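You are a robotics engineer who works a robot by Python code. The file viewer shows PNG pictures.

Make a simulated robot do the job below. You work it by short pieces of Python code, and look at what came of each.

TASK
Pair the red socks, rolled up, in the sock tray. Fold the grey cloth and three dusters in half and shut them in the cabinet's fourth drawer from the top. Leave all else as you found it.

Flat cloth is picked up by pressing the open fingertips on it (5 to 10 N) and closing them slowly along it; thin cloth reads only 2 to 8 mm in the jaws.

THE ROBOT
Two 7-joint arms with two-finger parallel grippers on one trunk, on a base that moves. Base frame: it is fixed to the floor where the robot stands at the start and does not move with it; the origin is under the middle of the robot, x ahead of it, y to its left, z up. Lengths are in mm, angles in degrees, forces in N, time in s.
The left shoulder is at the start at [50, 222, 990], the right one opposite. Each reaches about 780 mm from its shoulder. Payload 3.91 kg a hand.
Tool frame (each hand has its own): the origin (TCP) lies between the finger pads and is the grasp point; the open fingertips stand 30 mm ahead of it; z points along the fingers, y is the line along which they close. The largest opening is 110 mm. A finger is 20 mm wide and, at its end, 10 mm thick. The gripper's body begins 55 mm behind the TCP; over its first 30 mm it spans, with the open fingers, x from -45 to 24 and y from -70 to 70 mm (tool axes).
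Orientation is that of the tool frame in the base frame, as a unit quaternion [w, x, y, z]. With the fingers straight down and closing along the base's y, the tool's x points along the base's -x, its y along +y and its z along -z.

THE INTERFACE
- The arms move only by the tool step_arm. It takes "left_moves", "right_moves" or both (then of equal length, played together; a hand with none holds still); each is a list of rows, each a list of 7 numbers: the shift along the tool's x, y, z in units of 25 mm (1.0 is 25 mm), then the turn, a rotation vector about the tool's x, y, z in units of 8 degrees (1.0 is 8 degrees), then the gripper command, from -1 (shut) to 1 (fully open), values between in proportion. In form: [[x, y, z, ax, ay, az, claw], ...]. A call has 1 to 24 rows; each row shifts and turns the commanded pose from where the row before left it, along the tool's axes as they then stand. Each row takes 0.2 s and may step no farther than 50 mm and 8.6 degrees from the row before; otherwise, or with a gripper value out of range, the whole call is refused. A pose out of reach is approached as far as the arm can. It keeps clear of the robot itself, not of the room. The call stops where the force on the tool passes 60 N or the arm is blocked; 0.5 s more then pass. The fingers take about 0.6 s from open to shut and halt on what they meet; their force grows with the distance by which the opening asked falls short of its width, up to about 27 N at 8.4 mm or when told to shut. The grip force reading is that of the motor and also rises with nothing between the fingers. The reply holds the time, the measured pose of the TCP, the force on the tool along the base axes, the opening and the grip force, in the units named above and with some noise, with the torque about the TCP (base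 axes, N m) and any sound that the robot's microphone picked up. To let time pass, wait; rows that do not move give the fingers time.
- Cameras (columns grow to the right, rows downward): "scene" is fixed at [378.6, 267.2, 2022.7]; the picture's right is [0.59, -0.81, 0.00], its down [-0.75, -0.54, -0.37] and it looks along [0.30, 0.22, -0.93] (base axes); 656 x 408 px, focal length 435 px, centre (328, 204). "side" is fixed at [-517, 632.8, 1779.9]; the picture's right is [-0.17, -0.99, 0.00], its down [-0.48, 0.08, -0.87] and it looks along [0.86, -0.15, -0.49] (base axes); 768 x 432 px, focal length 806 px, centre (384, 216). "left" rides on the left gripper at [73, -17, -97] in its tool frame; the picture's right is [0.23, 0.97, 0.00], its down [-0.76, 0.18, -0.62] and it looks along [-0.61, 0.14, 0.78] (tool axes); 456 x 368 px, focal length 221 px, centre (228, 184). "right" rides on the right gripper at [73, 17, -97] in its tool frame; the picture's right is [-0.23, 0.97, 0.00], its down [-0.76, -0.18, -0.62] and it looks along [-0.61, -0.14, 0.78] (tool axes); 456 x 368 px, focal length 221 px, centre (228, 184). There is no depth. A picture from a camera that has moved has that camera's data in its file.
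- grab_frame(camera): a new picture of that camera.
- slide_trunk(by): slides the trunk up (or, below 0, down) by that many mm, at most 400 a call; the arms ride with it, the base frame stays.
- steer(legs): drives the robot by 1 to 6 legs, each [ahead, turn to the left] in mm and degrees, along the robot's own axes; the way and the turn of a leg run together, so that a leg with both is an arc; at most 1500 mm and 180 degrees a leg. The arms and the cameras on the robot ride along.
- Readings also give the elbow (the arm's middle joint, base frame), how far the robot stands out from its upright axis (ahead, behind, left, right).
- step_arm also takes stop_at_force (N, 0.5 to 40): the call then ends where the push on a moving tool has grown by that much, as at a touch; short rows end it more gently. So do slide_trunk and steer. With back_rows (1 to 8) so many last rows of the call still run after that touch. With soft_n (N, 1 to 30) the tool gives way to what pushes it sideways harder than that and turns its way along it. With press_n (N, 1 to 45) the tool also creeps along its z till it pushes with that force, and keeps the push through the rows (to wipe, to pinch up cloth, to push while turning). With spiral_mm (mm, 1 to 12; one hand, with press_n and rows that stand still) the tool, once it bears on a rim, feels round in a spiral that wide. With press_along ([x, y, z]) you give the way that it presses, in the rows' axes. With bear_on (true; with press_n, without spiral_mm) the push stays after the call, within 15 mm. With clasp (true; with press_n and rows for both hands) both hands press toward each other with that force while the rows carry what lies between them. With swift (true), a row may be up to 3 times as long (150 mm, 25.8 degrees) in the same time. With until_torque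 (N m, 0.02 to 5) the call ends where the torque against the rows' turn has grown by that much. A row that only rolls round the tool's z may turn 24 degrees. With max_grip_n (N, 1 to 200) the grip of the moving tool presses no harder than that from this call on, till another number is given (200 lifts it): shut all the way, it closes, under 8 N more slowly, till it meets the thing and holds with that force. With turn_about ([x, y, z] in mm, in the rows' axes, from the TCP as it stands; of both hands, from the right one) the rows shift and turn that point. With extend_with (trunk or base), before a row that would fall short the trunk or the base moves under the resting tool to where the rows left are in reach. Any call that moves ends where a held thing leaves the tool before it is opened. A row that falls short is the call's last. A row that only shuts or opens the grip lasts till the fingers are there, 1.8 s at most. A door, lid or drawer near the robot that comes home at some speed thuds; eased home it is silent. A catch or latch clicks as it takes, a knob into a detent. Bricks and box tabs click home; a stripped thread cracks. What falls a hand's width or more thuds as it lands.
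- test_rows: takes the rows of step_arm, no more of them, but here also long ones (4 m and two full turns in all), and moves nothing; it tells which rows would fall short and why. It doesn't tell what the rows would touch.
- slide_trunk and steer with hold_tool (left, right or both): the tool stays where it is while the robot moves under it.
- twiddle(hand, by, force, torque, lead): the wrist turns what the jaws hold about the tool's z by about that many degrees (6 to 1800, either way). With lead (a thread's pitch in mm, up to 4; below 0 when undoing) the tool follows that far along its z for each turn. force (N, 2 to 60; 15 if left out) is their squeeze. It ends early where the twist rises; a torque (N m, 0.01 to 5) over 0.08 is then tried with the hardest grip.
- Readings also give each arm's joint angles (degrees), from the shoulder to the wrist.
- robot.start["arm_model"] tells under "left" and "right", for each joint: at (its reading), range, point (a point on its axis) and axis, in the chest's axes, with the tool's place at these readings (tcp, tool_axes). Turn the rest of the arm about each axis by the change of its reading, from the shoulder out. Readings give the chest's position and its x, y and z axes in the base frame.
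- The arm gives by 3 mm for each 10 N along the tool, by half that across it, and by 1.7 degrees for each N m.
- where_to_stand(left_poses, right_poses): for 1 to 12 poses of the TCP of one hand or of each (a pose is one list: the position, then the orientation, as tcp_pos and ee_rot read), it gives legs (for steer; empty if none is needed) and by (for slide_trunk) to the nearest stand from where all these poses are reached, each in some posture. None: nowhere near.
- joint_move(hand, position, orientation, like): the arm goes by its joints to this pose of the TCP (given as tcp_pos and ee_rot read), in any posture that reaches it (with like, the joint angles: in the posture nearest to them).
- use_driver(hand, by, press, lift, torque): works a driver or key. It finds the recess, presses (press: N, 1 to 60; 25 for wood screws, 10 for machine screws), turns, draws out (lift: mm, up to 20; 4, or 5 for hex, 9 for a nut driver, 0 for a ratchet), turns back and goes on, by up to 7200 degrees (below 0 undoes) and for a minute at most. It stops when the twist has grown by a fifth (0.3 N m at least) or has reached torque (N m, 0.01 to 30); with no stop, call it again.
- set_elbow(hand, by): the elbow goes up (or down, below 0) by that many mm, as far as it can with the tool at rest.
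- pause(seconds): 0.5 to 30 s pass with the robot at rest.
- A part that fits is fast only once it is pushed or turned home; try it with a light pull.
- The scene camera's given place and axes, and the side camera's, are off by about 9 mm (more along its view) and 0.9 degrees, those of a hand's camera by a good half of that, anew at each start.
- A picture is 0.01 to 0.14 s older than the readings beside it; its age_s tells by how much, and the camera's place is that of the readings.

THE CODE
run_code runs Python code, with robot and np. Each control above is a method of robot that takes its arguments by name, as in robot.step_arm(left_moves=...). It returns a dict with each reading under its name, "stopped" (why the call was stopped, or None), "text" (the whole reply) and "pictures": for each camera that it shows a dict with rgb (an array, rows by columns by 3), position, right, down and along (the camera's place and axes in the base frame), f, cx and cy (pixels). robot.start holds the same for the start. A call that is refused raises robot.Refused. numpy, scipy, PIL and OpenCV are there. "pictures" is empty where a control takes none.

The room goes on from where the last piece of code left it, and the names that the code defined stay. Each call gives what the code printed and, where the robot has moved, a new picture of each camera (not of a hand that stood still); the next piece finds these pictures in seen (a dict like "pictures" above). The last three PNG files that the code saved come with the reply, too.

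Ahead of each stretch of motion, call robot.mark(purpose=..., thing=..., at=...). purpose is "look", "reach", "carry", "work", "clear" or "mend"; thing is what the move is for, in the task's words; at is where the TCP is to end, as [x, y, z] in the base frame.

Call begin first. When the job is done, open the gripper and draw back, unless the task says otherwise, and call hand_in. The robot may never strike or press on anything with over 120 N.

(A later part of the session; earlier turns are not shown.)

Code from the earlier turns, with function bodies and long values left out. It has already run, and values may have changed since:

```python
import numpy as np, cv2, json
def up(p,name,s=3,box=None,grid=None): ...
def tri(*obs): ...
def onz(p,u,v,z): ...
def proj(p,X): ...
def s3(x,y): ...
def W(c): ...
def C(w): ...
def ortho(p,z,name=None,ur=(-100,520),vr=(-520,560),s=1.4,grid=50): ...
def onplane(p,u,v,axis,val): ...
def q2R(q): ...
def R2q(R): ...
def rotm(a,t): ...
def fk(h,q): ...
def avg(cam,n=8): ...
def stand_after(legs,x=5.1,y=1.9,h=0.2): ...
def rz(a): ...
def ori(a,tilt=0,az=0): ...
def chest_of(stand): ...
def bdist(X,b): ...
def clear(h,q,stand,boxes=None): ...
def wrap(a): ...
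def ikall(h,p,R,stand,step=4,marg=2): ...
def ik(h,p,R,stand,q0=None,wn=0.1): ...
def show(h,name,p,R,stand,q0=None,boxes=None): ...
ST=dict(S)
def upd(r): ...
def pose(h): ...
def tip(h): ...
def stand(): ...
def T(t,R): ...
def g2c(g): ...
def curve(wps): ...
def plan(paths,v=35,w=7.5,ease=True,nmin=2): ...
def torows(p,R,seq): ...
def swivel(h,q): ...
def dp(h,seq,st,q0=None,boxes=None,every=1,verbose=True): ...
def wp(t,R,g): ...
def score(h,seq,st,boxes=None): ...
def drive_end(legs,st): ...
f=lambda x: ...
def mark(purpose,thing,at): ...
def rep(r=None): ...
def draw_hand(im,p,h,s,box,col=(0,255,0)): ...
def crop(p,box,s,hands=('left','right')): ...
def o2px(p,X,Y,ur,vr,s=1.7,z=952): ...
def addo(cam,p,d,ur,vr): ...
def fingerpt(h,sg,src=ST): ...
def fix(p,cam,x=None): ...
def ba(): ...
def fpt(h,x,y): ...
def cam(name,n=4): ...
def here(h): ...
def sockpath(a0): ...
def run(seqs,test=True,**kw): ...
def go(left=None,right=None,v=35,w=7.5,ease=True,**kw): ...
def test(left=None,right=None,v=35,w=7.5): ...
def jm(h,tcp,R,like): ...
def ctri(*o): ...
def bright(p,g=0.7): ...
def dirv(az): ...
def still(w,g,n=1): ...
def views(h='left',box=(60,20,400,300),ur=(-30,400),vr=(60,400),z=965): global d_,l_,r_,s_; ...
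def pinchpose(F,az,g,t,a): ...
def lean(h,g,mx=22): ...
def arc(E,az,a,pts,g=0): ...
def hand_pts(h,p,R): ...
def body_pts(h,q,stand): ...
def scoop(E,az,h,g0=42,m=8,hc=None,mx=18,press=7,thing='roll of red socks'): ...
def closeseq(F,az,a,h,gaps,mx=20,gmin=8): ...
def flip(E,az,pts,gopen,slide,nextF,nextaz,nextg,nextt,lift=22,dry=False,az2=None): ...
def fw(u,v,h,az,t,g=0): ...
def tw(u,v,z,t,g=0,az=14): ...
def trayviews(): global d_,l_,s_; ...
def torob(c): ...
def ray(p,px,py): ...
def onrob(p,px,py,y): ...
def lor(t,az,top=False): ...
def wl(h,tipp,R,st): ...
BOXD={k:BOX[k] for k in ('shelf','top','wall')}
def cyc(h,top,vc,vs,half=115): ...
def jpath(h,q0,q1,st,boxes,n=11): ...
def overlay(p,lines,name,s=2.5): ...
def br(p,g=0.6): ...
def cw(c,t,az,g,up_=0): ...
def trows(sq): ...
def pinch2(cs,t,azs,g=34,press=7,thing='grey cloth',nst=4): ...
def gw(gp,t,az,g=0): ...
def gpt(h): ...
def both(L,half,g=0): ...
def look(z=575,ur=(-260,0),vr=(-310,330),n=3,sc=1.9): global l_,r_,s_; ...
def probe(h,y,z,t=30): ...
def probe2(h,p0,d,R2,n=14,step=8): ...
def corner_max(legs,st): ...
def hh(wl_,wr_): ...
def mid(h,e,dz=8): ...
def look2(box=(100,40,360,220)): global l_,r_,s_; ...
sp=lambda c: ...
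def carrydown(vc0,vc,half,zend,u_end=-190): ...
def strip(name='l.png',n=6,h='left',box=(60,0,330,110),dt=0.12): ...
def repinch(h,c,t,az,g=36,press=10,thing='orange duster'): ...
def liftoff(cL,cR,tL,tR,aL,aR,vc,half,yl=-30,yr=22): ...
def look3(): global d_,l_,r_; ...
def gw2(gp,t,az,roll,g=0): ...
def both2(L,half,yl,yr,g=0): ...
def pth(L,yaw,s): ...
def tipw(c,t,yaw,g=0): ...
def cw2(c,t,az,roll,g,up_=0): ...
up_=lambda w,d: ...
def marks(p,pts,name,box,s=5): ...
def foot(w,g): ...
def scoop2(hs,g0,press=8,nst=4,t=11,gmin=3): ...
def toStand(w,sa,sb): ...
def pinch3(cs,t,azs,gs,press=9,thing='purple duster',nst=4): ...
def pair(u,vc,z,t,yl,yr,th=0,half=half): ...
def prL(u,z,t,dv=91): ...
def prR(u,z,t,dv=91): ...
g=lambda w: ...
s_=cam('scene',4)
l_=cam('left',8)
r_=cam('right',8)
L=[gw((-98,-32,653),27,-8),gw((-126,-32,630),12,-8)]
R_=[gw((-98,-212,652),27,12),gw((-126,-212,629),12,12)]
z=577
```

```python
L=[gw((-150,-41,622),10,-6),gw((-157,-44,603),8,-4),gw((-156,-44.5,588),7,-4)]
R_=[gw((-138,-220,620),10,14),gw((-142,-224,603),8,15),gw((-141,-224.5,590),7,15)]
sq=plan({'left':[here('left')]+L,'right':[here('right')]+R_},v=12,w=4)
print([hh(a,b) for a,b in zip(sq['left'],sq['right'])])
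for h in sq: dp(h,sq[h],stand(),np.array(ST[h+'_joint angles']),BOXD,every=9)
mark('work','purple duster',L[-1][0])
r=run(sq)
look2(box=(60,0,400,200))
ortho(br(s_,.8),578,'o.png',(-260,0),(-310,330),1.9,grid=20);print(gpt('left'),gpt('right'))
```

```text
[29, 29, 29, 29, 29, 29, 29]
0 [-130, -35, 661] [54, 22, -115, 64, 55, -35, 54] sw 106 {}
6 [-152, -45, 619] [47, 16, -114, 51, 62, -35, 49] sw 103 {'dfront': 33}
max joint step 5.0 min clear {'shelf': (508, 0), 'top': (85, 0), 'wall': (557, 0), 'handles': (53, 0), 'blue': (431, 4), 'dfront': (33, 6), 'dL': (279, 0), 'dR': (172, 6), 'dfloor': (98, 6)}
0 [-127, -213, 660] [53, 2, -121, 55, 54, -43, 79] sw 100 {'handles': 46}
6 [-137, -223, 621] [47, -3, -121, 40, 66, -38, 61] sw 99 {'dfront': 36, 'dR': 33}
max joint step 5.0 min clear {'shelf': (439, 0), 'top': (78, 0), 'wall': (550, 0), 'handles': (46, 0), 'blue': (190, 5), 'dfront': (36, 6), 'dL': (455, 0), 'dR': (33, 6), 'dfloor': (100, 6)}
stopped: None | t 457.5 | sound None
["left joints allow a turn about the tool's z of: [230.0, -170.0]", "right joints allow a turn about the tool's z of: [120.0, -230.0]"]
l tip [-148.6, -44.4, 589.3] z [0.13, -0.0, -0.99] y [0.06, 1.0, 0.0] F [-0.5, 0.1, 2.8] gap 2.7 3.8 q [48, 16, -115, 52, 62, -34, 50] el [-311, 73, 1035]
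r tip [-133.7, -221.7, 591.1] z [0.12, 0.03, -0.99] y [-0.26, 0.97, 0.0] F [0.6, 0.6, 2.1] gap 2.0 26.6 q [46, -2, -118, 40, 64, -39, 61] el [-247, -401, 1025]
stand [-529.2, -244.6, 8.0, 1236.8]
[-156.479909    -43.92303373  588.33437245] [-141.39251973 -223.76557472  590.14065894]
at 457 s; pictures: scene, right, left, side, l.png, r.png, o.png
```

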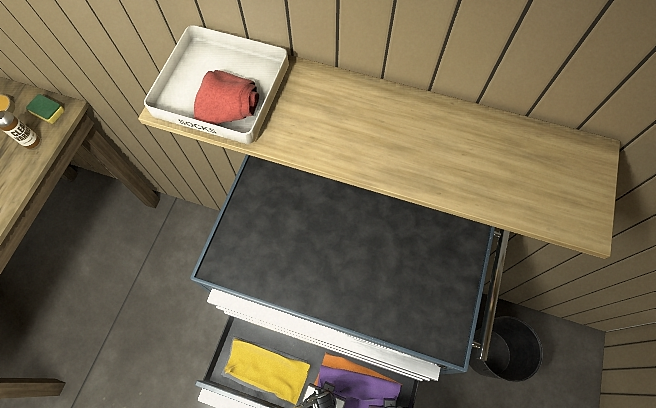

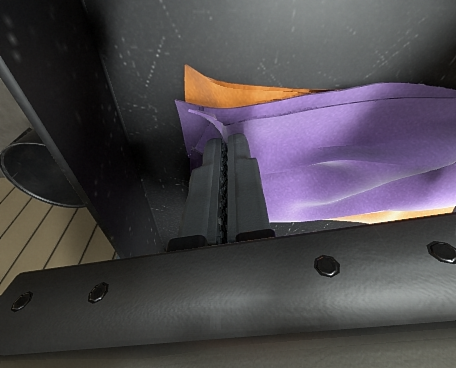

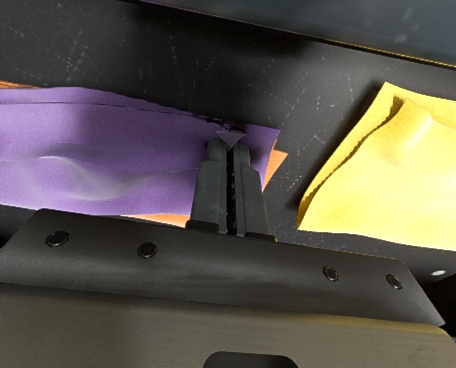

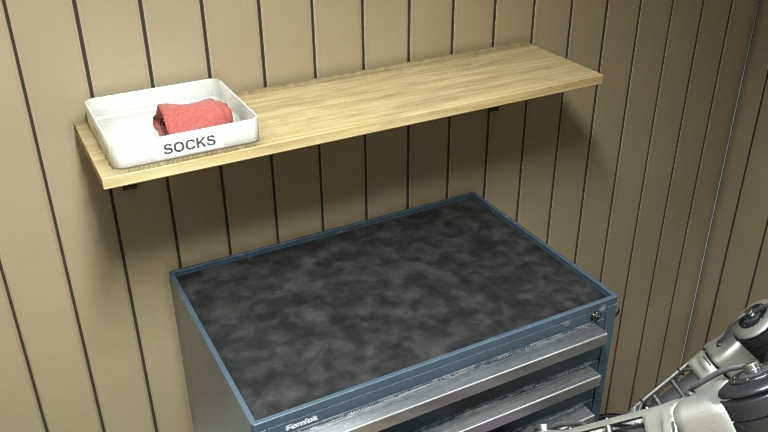

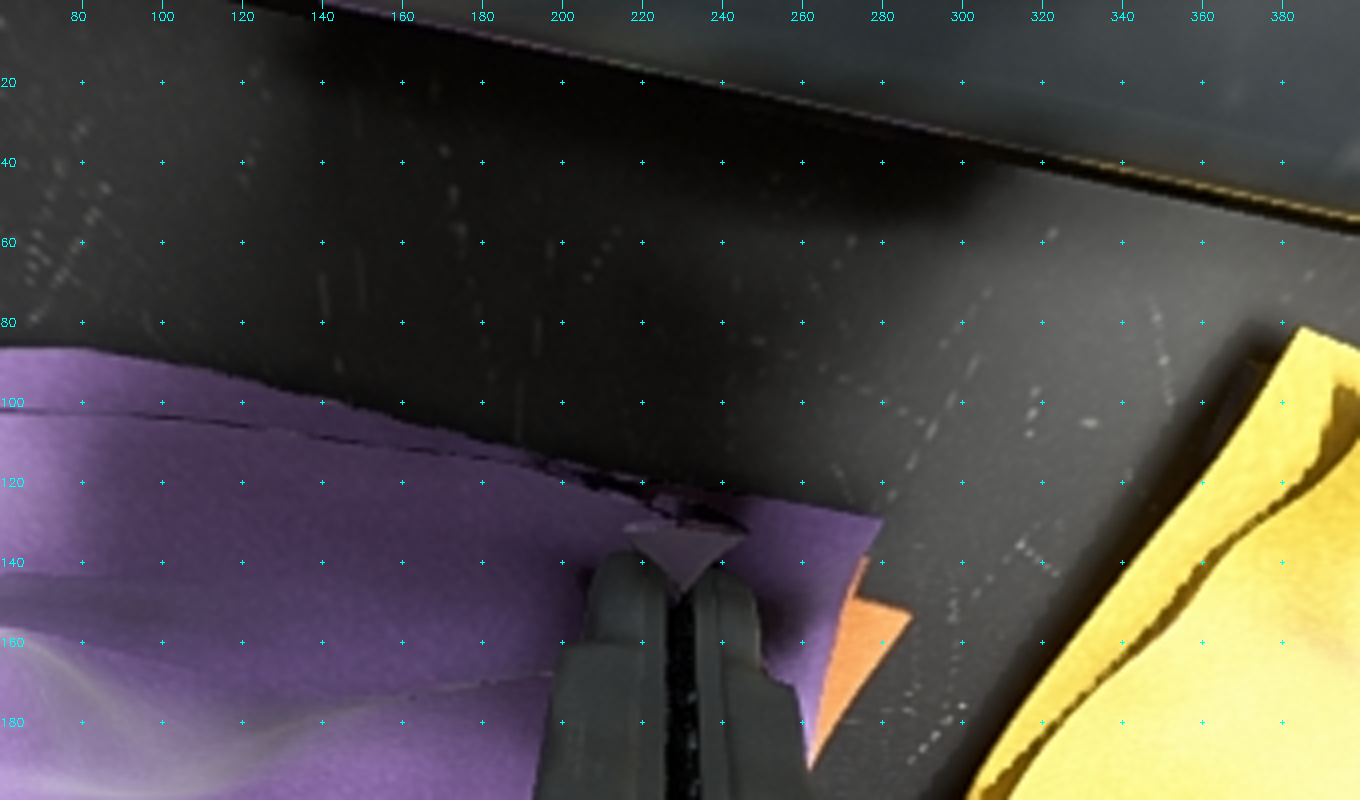

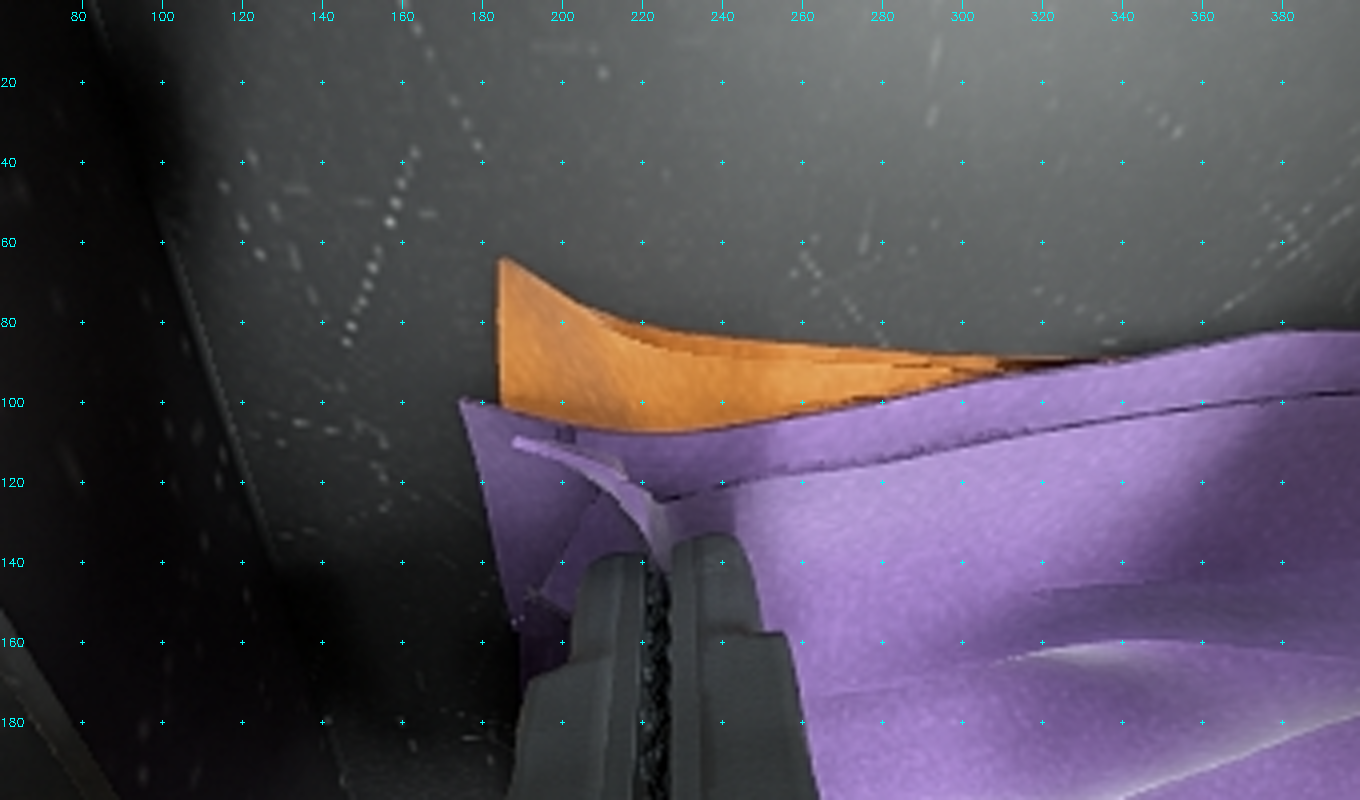

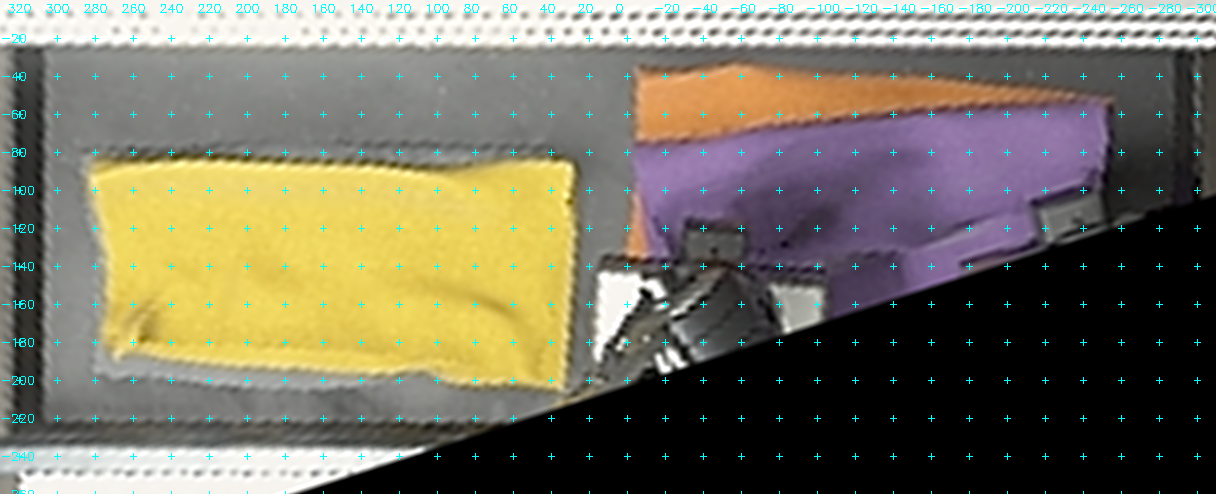

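```python
wl_=here('left');wr_=here('right')
sl=[(wl_[0]+[0,4,0],wl_[1],14),(wl_[0]+[-1,11,0],wl_[1],30),(wl_[0]+[-3,17,1],wl_[1],30),(wl_[0]+[-5,22,4],wl_[1],30)]
sr=[(wr_[0]+[0,-3,0],wr_[1],14),(wr_[0]+[0,-7,0],wr_[1],30),(wr_[0]+[-1,-9,1],wr_[1],30),(wr_[0]+[-1,-10,4],wr_[1],30)]
eL=gw2((-152,-20,668),14,-6,0,30);eR=gw2((-142,-232,668),14,10,0,30)
s2=plan({'left':[sl[-1],eL],'right':[sr[-1],eR]},v=22,w=5)
sq={'left':sl+s2['left'],'right':sr+s2['right']}
for h in sq: dp(h,sq[h],stand(),np.array(ST[h+'_joint angles']),BOXD,every=20)
mark('clear','purple duster',eL[0])
r=run(sq)
look2(box=(60,0,400,200))
ortho(br(s_,.8),578,'o.png',(-260,0),(-310,330),1.9,grid=20);print(gpt('left'),gpt('right'))
```

```text
0 [-152, -40, 619] [48, 16, -114, 52, 61, -35, 50] sw 104 {'dfront': 33}
8 [-151, -20, 699] [59, 31, -118, 81, 44, -39, 68] sw 108 {}
max joint step 7.0 min clear {'shelf': (506, 8), 'top': (108, 0), 'wall': (580, 0), 'handles': (80, 0), 'blue': (435, 0), 'dfront': (31, 2), 'dL': (263, 3), 'dR': (177, 0), 'dfloor': (98, 0)}
0 [-137, -226, 621] [46, -1, -116, 41, 61, -40, 61] sw 94 {'dfront': 36, 'dR': 32}
8 [-142, -232, 699] [57, 11, -118, 74, 43, -51, 91] sw 95 {}
max joint step 8.0 min clear {'shelf': (419, 8), 'top': (80, 0), 'wall': (552, 0), 'handles': (52, 0), 'blue': (178, 2), 'dfront': (36, 0), 'dL': (460, 0), 'dR': (32, 0), 'dfloor': (100, 0)}
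stopped: None | t 459.8 | sound None
["left joints allow a turn about the tool's z of: [260.0, -180.0]", "right joints allow a turn about the tool's z of: [130.0, -280.0]"]
l tip [-143.5, -20.5, 670.2] z [0.24, -0.02, -0.97] y [0.1, 0.99, -0.0] F [-0.3, -0.6, 2.4] gap 29.6 0.1 q [56, 32, -114, 80, 43, -40, 65] el [-319, 152, 1085]
r tip [-133.5, -231.3, 670.4] z [0.24, 0.04, -0.97] y [-0.17, 0.98, 0.0] F [2.2, 0.4, 1.4] gap 30.3 0.1 q [59, 10, -121, 74, 45, -50, 93] el [-199, -458, 1074]
stand [-529.2, -244.6, 8.0, 1237.3]
[-151.18029824  -19.64875392  668.25703903] [-141.11387931 -232.64438979  668.4567139 ]
at 460 s; pictures: scene, right, left, side, l.png, r.png, o.png
```

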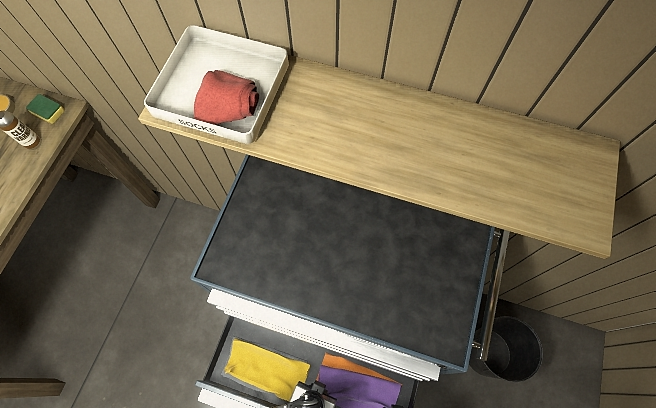

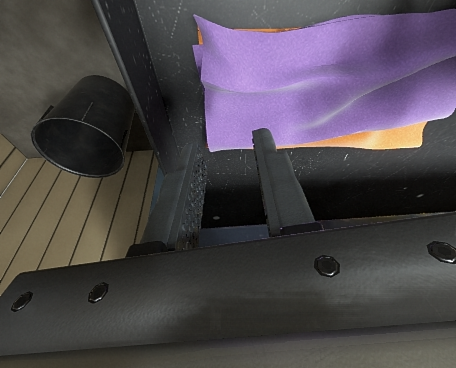

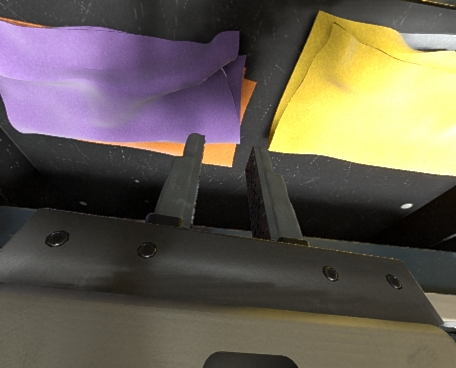

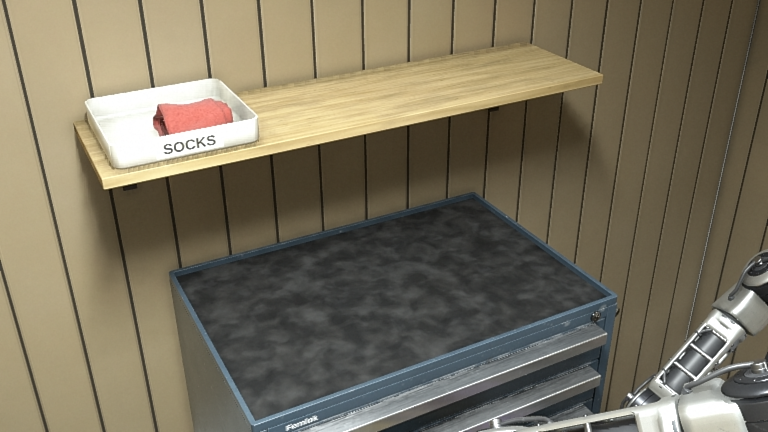

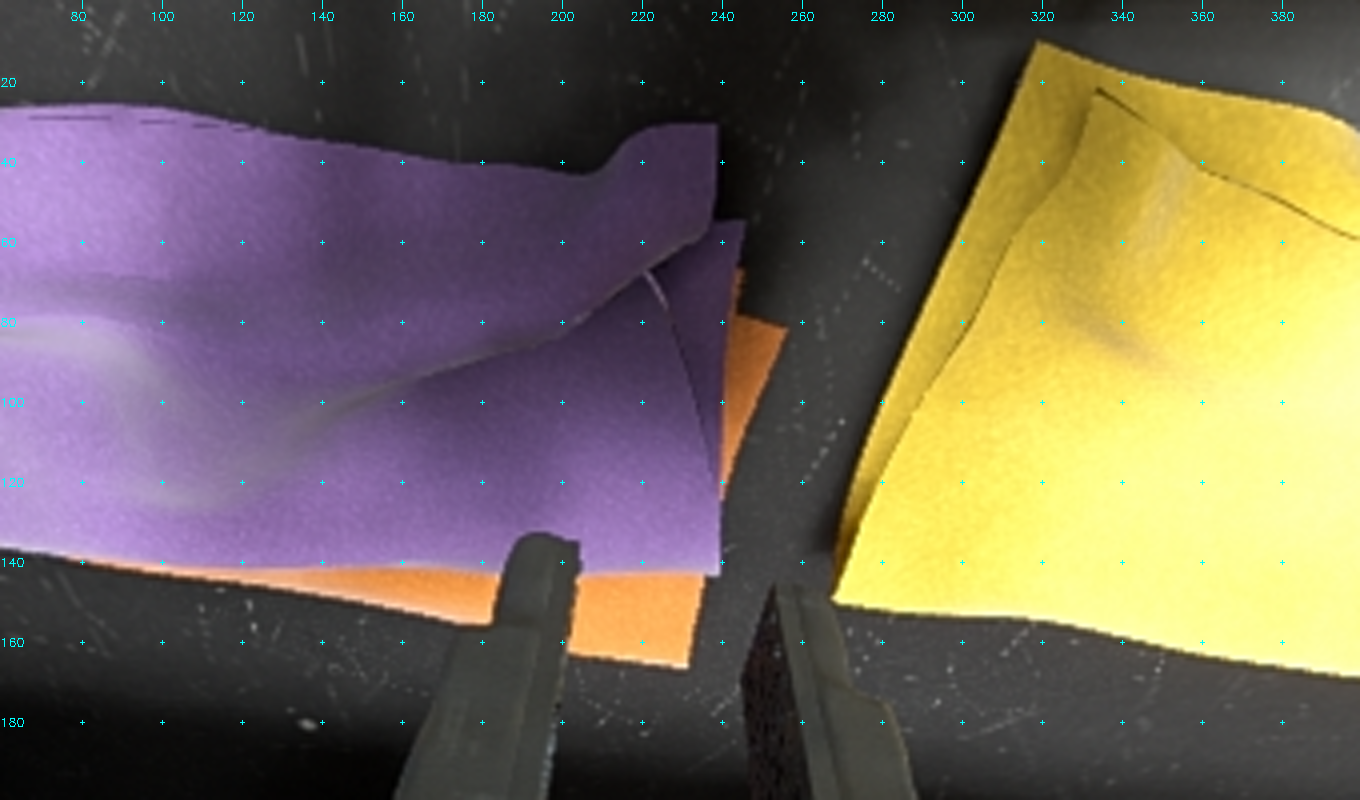

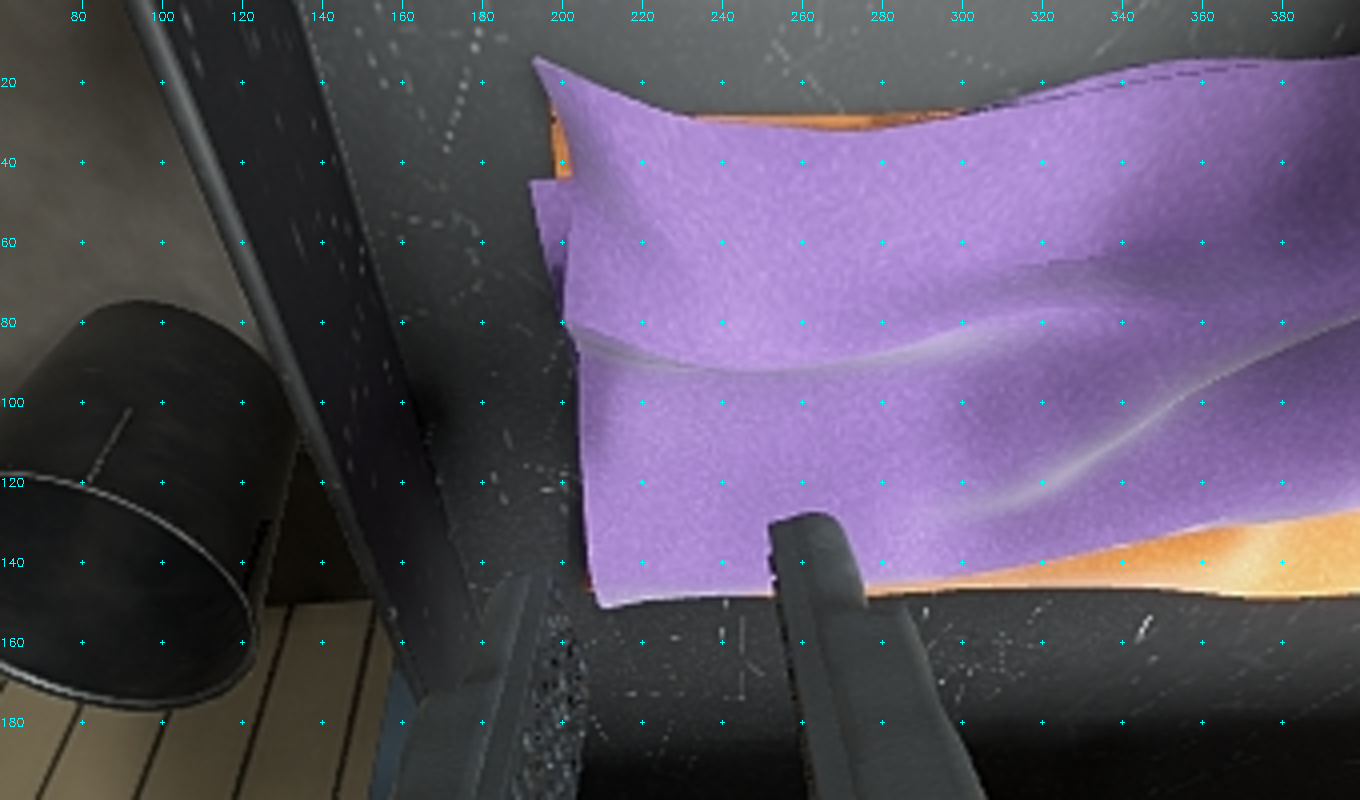

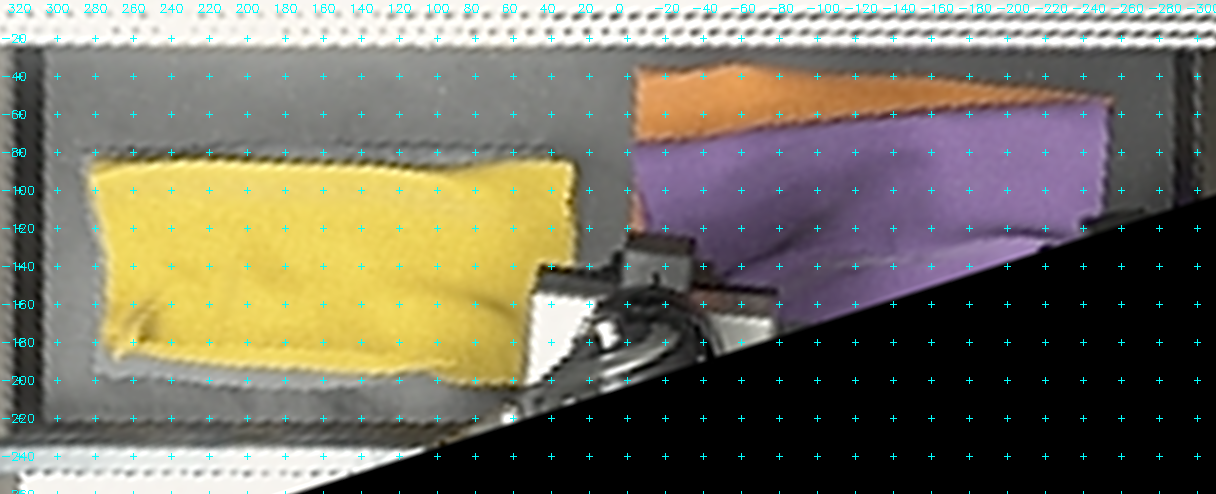

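```python
l_=cam('left',12);r_=cam('right',12);s_=cam('scene',10)
print('L top',[C(onz(l_,238.5,30.5,z)).round().tolist() for z in (576,584,592)],'L low',C(onz(l_,245.5,54.5,575)).round())
print('R top',[C(onz(r_,193,13.5,z)).round().tolist() for z in (578,586,594)],'R low',C(onz(r_,192,45,577)).round())
print('fold ends',C(onz(l_,239,143,582)).round(),C(onz(r_,210,151,586)).round())
up(br(l_,.75),'l.png',5,box=(0,0,280,180),grid=20);up(br(r_,.9),'r.png',5,box=(176,0,456,180),grid=20)
up(br(s_,.7),'s.png',10,box=(300,345,420,408),grid=10)
```

```text
L top [[-184.0, -22.0, 576.0], [-186.0, -22.0, 584.0], [-189.0, -22.0, 592.0]] L low [-167.  -13.  575.]
R top [[-179.0, -249.0, 578.0], [-181.0, -248.0, 586.0], [-183.0, -248.0, 594.0]] R low [-159. -253.  577.]
fold ends [-76.  -4. 582.] [ -55. -251.  586.]
at 460 s; pictures: l.png, r.png, s.png
```

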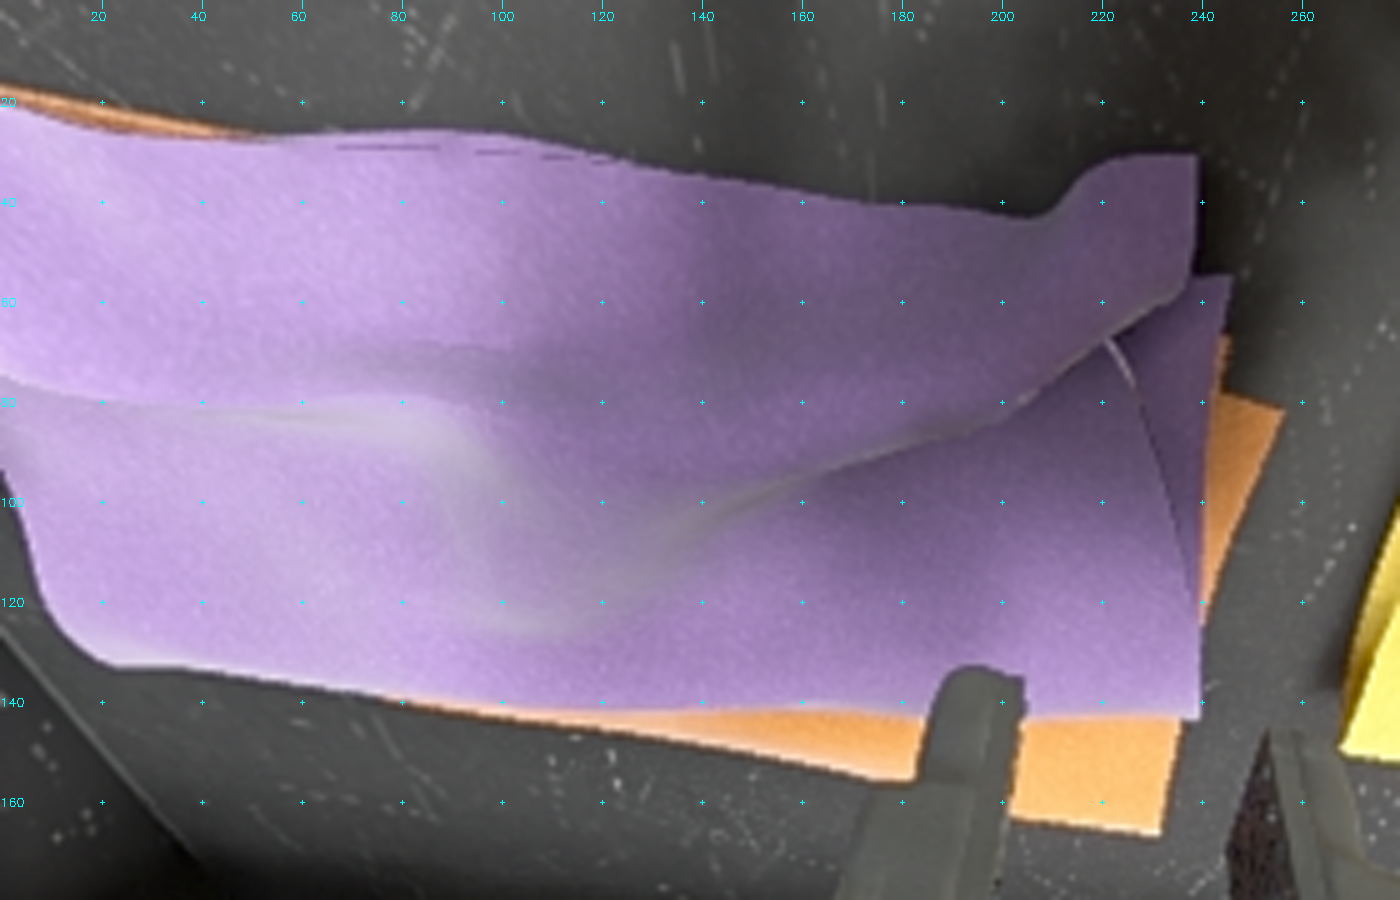

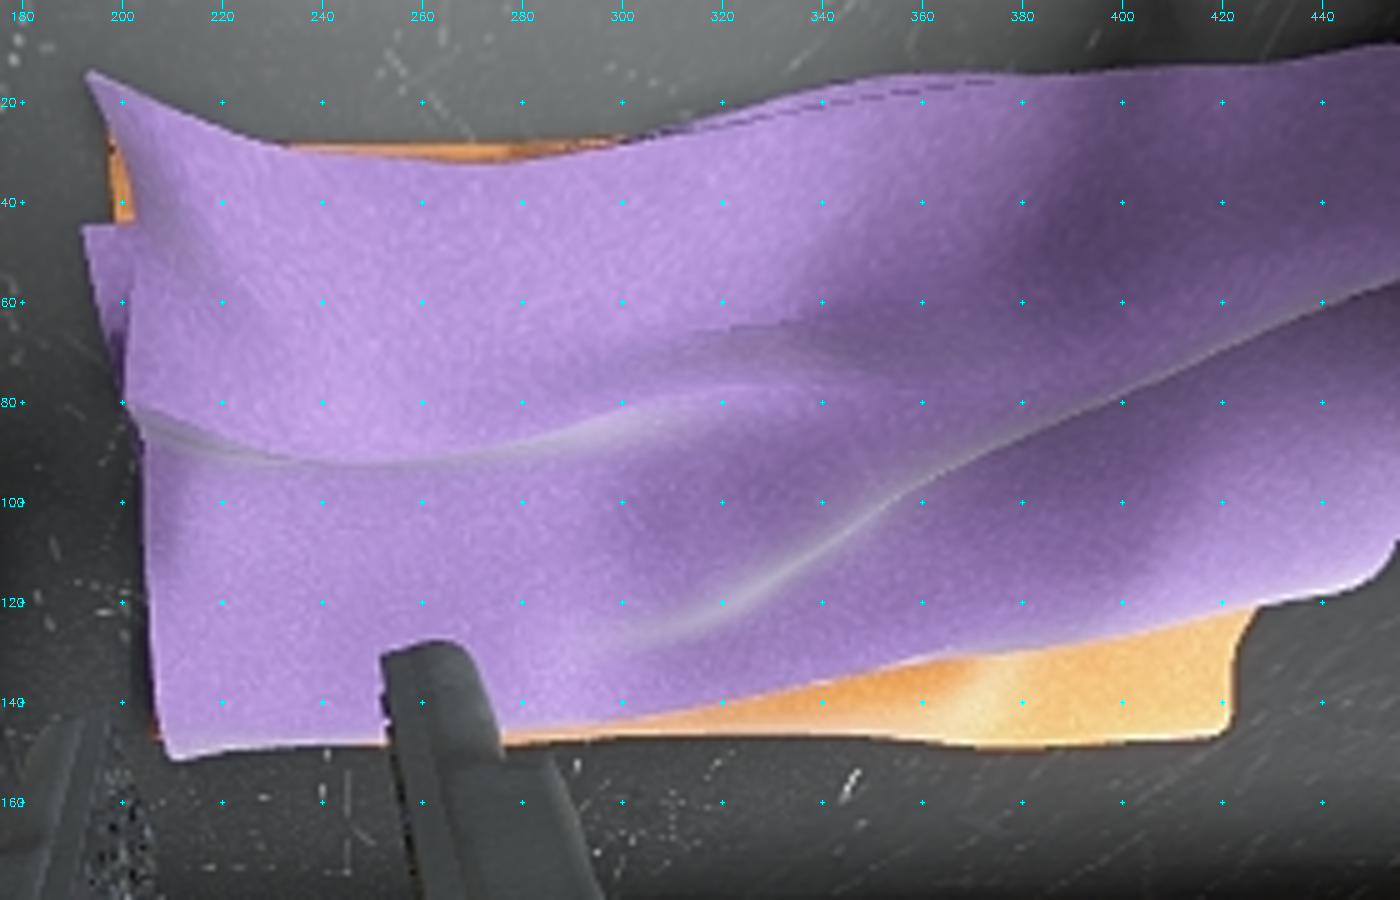

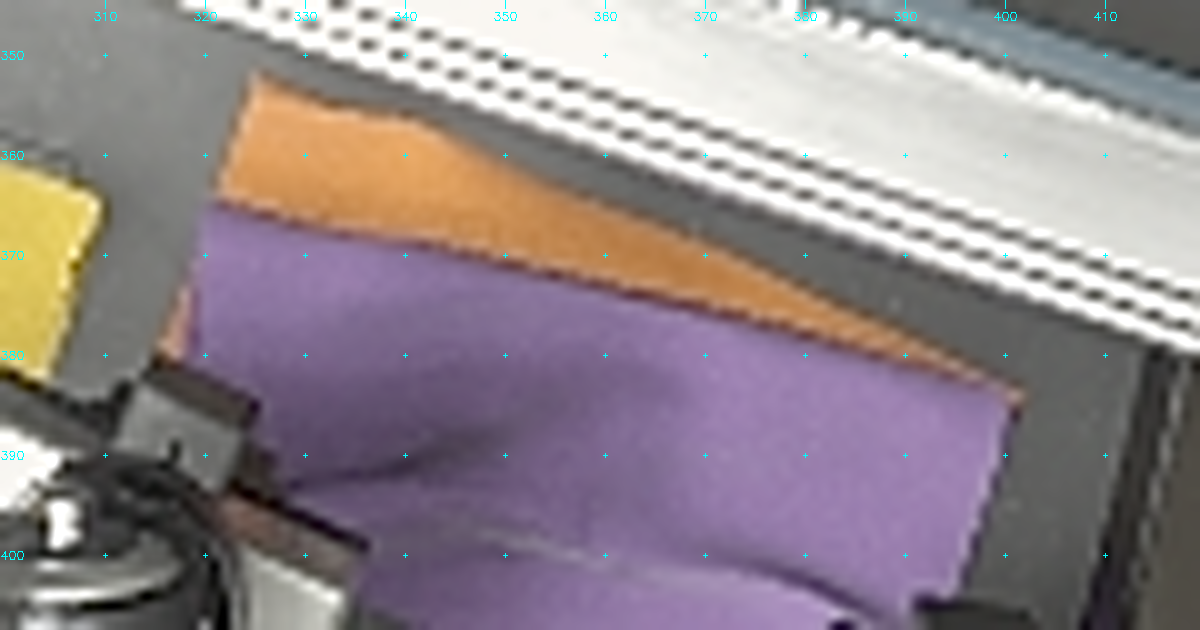

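```python
def tw(tp,t,az,g_): R=lor(t,az);return wp(np.array(tp,float),R,g_)
vP=50;zP=627;tPu=52
L=[tw((-190,12,728),24,-3,30),tw((-275,42,712),42,0,30),tw((-306,vP,660),50,0,30),tw((-298,vP,zP),tPu,0,30)]
R_=[tw((-150,-245,740),18,10,45),tw((-175,-275,830),23,10,65),tw((-195,-305,895),27,10,80),tw((-205,-320,920),28,10,85)]
sqH=plan({'left':[here('left')]+L,'right':[here('right')]+R_},v=28,w=6)
trows(sqH)
BB=dict(BOXD);BB['body']=([-820,-460,0],[-400,-41,900])
qe={}
for h in sqH: qe[h]=dp(h,sqH[h],stand(),np.array(ST[h+'_joint angles']),BB,every=2)
sqP=plan({'left':[L[-1],tw((-39,vP,zP),tPu,0,30)]},v=25)
BC={k:v for k,v in BB.items() if k in('handles','top','body')}
dp('left',sqP['left'],stand(),qe['left'][-1],BC,every=2)
```

```text
12 rows: every row is in reach
0 [-157, -14, 713] [56, 35, -112, 86, 39, -42, 68] sw 103 {}
2 [-189, 6, 752] [59, 46, -116, 102, 23, -46, 83] sw 107 {}
4 [-237, 25, 752] [53, 53, -120, 110, -4, -49, 102] sw 113 {'body': 44}
6 [-287, 40, 738] [40, 57, -120, 109, -31, -55, 118] sw 126 {'body': 30}
8 [-320, 48, 708] [28, 54, -116, 100, -49, -59, 130] sw 148 {'body': 18}
10 [-326, 50, 657] [20, 46, -113, 82, -59, -60, 141] sw 159 {'body': 20}
11 [-322, 50, 645] [19, 44, -112, 78, -60, -59, 143] sw 157 {'body': 20}
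max joint step 15.0 min clear {'shelf': (518, 0), 'top': (119, 0), 'wall': (591, 0), 'handles': (87, 0), 'blue': (461, 0), 'dfront': (85, 11), 'dL': (231, 11), 'dR': (237, 0), 'dfloor': (173, 11), 'body': (18, 8)}
row 11 unreachable [-219. -322.  946.]
0 [-308, 50, 645] [21, 43, -112, 77, -58, -58, 143] sw 149 {'body': 23}
2 [-261, 50, 645] [26, 41, -112, 75, -55, -53, 142] sw 132 {'body': 47}
4 [-214, 50, 645] [30, 38, -112, 71, -51, -48, 141] sw 123 {}
6 [-167, 50, 645] [34, 34, -111, 64, -49, -43, 142] sw 118 {}
8 [-120, 50, 645] [37, 29, -111, 56, -48, -36, 144] sw 115 {}
10 [-73, 50, 645] [39, 23, -110, 43, -50, -29, 148] sw 113 {}
11 [-63, 50, 645] [39, 21, -110, 40, -52, -27, 151] sw 112 {'handles': 44}
max joint step 7.0 min clear {'top': (76, 11), 'handles': (44, 11), 'body': (23, 0)}
at 460 s; pictures: scene, side
```

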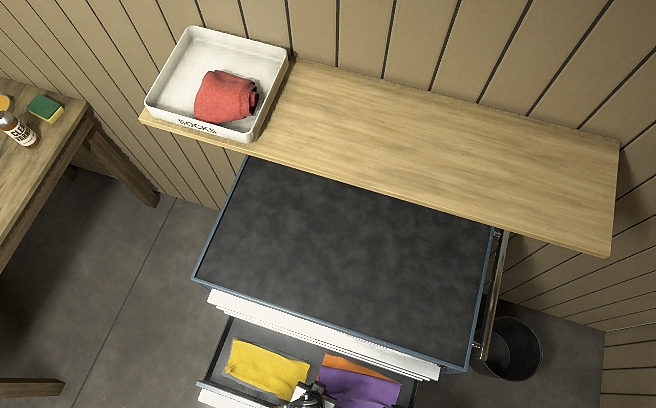

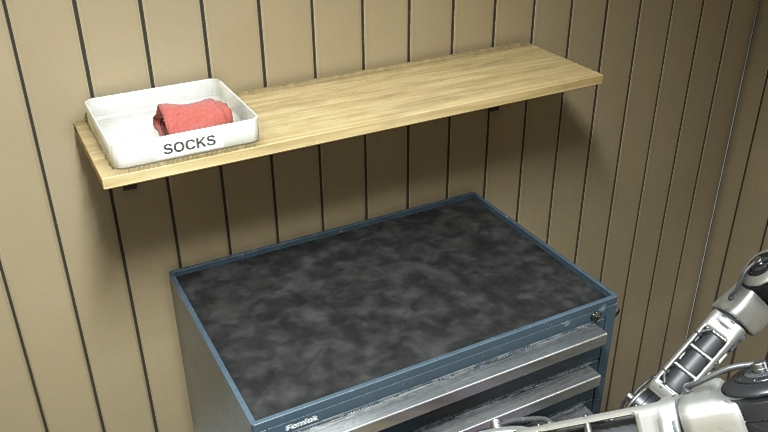

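```python
def tc(c,t,az,g_): R=lor(t,az);return wp(np.array(c,float)+10*R[:,0],R,g_)
vP=90;zC=635
L=[tc((-185,20,725),20,-3,30),tc((-268,72,705),28,0,30),tc((-297,vP,664),32,0,30),tc((-291,vP,zC),33,0,30)]
R_=[tw((-142,-245,735),18,10,48),tw((-152,-270,805),22,10,75),tw((-162,-290,850),25,10,100),tw((-166,-298,868),26,10,110)]
sqH=plan({'left':[here('left')]+L,'right':[here('right')]+R_},v=26,w=6)
trows(sqH)
for h in sqH: qe[h]=dp(h,sqH[h],stand(),np.array(ST[h+'_joint angles']),BB,every=2)
sqP=plan({'left':[L[-1],tc((-170,vP,zC),42,0,30),tc((-33,vP,zC),53,0,30)]},v=25)
dp('left',sqP['left'],stand(),qe['left'][-1],BC,every=2);
```

```text
12 rows: every row is in reach
0 [-158, -14, 711] [56, 35, -112, 85, 40, -42, 67] sw 103 {}
2 [-187, 9, 744] [59, 45, -116, 99, 30, -45, 77] sw 107 {}
4 [-229, 36, 747] [57, 53, -119, 107, 14, -44, 89] sw 113 {}
6 [-271, 61, 736] [51, 58, -121, 109, -4, -44, 101] sw 123 {}
8 [-309, 83, 711] [42, 61, -120, 105, -23, -42, 114] sw 137 {}
10 [-319, 90, 665] [32, 55, -115, 92, -35, -41, 125] sw 145 {}
11 [-316, 90, 655] [31, 54, -115, 89, -36, -40, 126] sw 145 {}
max joint step 10.0 min clear {'shelf': (518, 0), 'top': (119, 0), 'wall': (591, 0), 'handles': (87, 0), 'blue': (462, 0), 'dfront': (78, 11), 'dL': (189, 11), 'dR': (237, 0), 'dfloor': (171, 11), 'body': (59, 5)}
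0 [-142, -234, 709] [58, 12, -118, 78, 42, -53, 93] sw 96 {}
2 [-148, -242, 746] [63, 16, -119, 89, 39, -58, 99] sw 97 {}
4 [-154, -253, 784] [68, 20, -120, 100, 37, -62, 104] sw 98 {}
6 [-160, -265, 815] [72, 23, -121, 108, 36, -66, 107] sw 100 {}
8 [-168, -281, 853] [77, 26, -123, 118, 34, -70, 110] sw 102 {}
10 [-178, -298, 889] [83, 30, -125, 127, 34, -73, 114] sw 104 {}
11 [-179, -300, 895] [84, 30, -125, 128, 34, -74, 114] sw 104 {}
max joint step 6.0 min clear {'shelf': (362, 9), 'top': (99, 0), 'wall': (571, 0), 'handles': (68, 0), 'blue': (199, 0), 'dfront': (106, 0), 'dL': (489, 0), 'dR': (116, 0), 'dfloor': (184, 0), 'body': (93, 9)}
0 [-302, 90, 654] [32, 53, -115, 88, -36, -39, 127] sw 142 {}
2 [-256, 90, 653] [35, 49, -114, 82, -37, -38, 129] sw 134 {}
4 [-210, 90, 651] [37, 45, -114, 75, -39, -35, 133] sw 128 {}
6 [-165, 90, 649] [39, 40, -113, 67, -42, -33, 138] sw 124 {}
8 [-119, 90, 647] [39, 33, -112, 55, -48, -30, 146] sw 121 {}
10 [-73, 90, 646] [39, 25, -111, 39, -61, -26, 160] sw 119 {}
11 [-63, 90, 645] [39, 22, -110, 34, -65, -26, 166] sw 119 {'handles': 45}
max joint step 9.0 min clear {'top': (77, 11), 'handles': (45, 11), 'body': (67, 0)}
at 460 s; pictures: scene, side
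```

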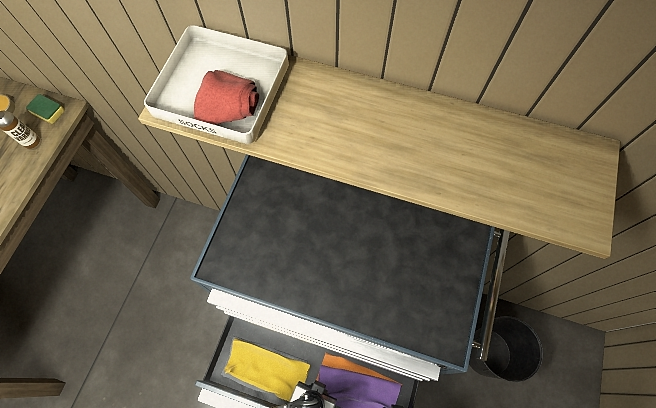

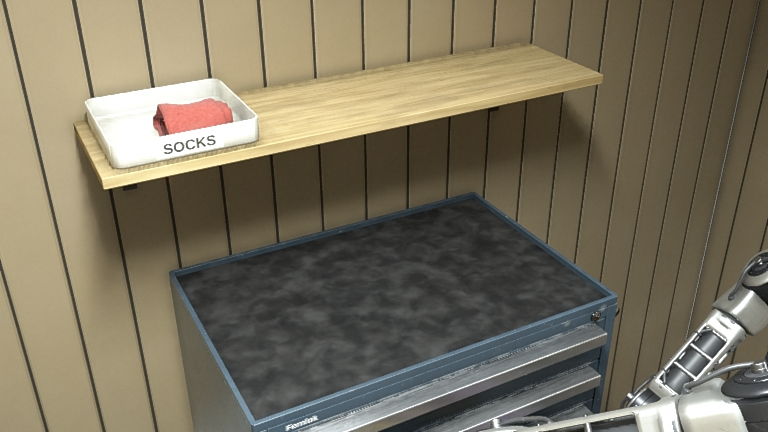

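```python
vP=76
L=[tc((-185,18,725),20,-3,30),tc((-268,62,705),28,0,30),tc((-297,vP,664),32,0,30),tc((-291,vP,zC),33,0,30)]
sqH=plan({'left':[here('left')]+L,'right':[here('right')]+R_},v=26,w=6)
mark('reach',"cabinet's fourth drawer",L[-1][0])
r=run(sqH)
s_=cam('scene',10);l_=cam('left',6);r_=cam('right',8)
ortho(br(s_,.8),578,'o.png',(-300,0),(-310,330),1.9,grid=20)
up(br(r_,.8),'r.png',3,box=(100,0,456,200));up(br(l_,.8),'l.png',2)
```

```text
stopped: None | t 462.6 | sound None
["left joints allow a turn about the tool's z of: [310.0, -220.0]", "right joints allow a turn about the tool's z of: [140.0, -310.0]"]
l tip [-299.5, 75.0, 628.9] z [0.54, -0.0, -0.84] y [-0.0, 1.0, -0.0] F [-0.2, -1.4, 3.4] gap 29.6 0.1 q [24, 54, -105, 90, -34, -39, 119] el [-468, 219, 1059]
r tip [-165.8, -297.3, 867.9] z [0.43, 0.07, -0.9] y [-0.18, 0.98, -0.0] F [2.0, 1.1, 0.8] gap 110.2 0.1 q [80, 32, -120, 128, 33, -76, 110] el [-177, -565, 1179]
stand [-529.1, -244.6, 8.0, 1236.2]
at 463 s; pictures: scene, right, left, side, o.png, r.png, l.png
```

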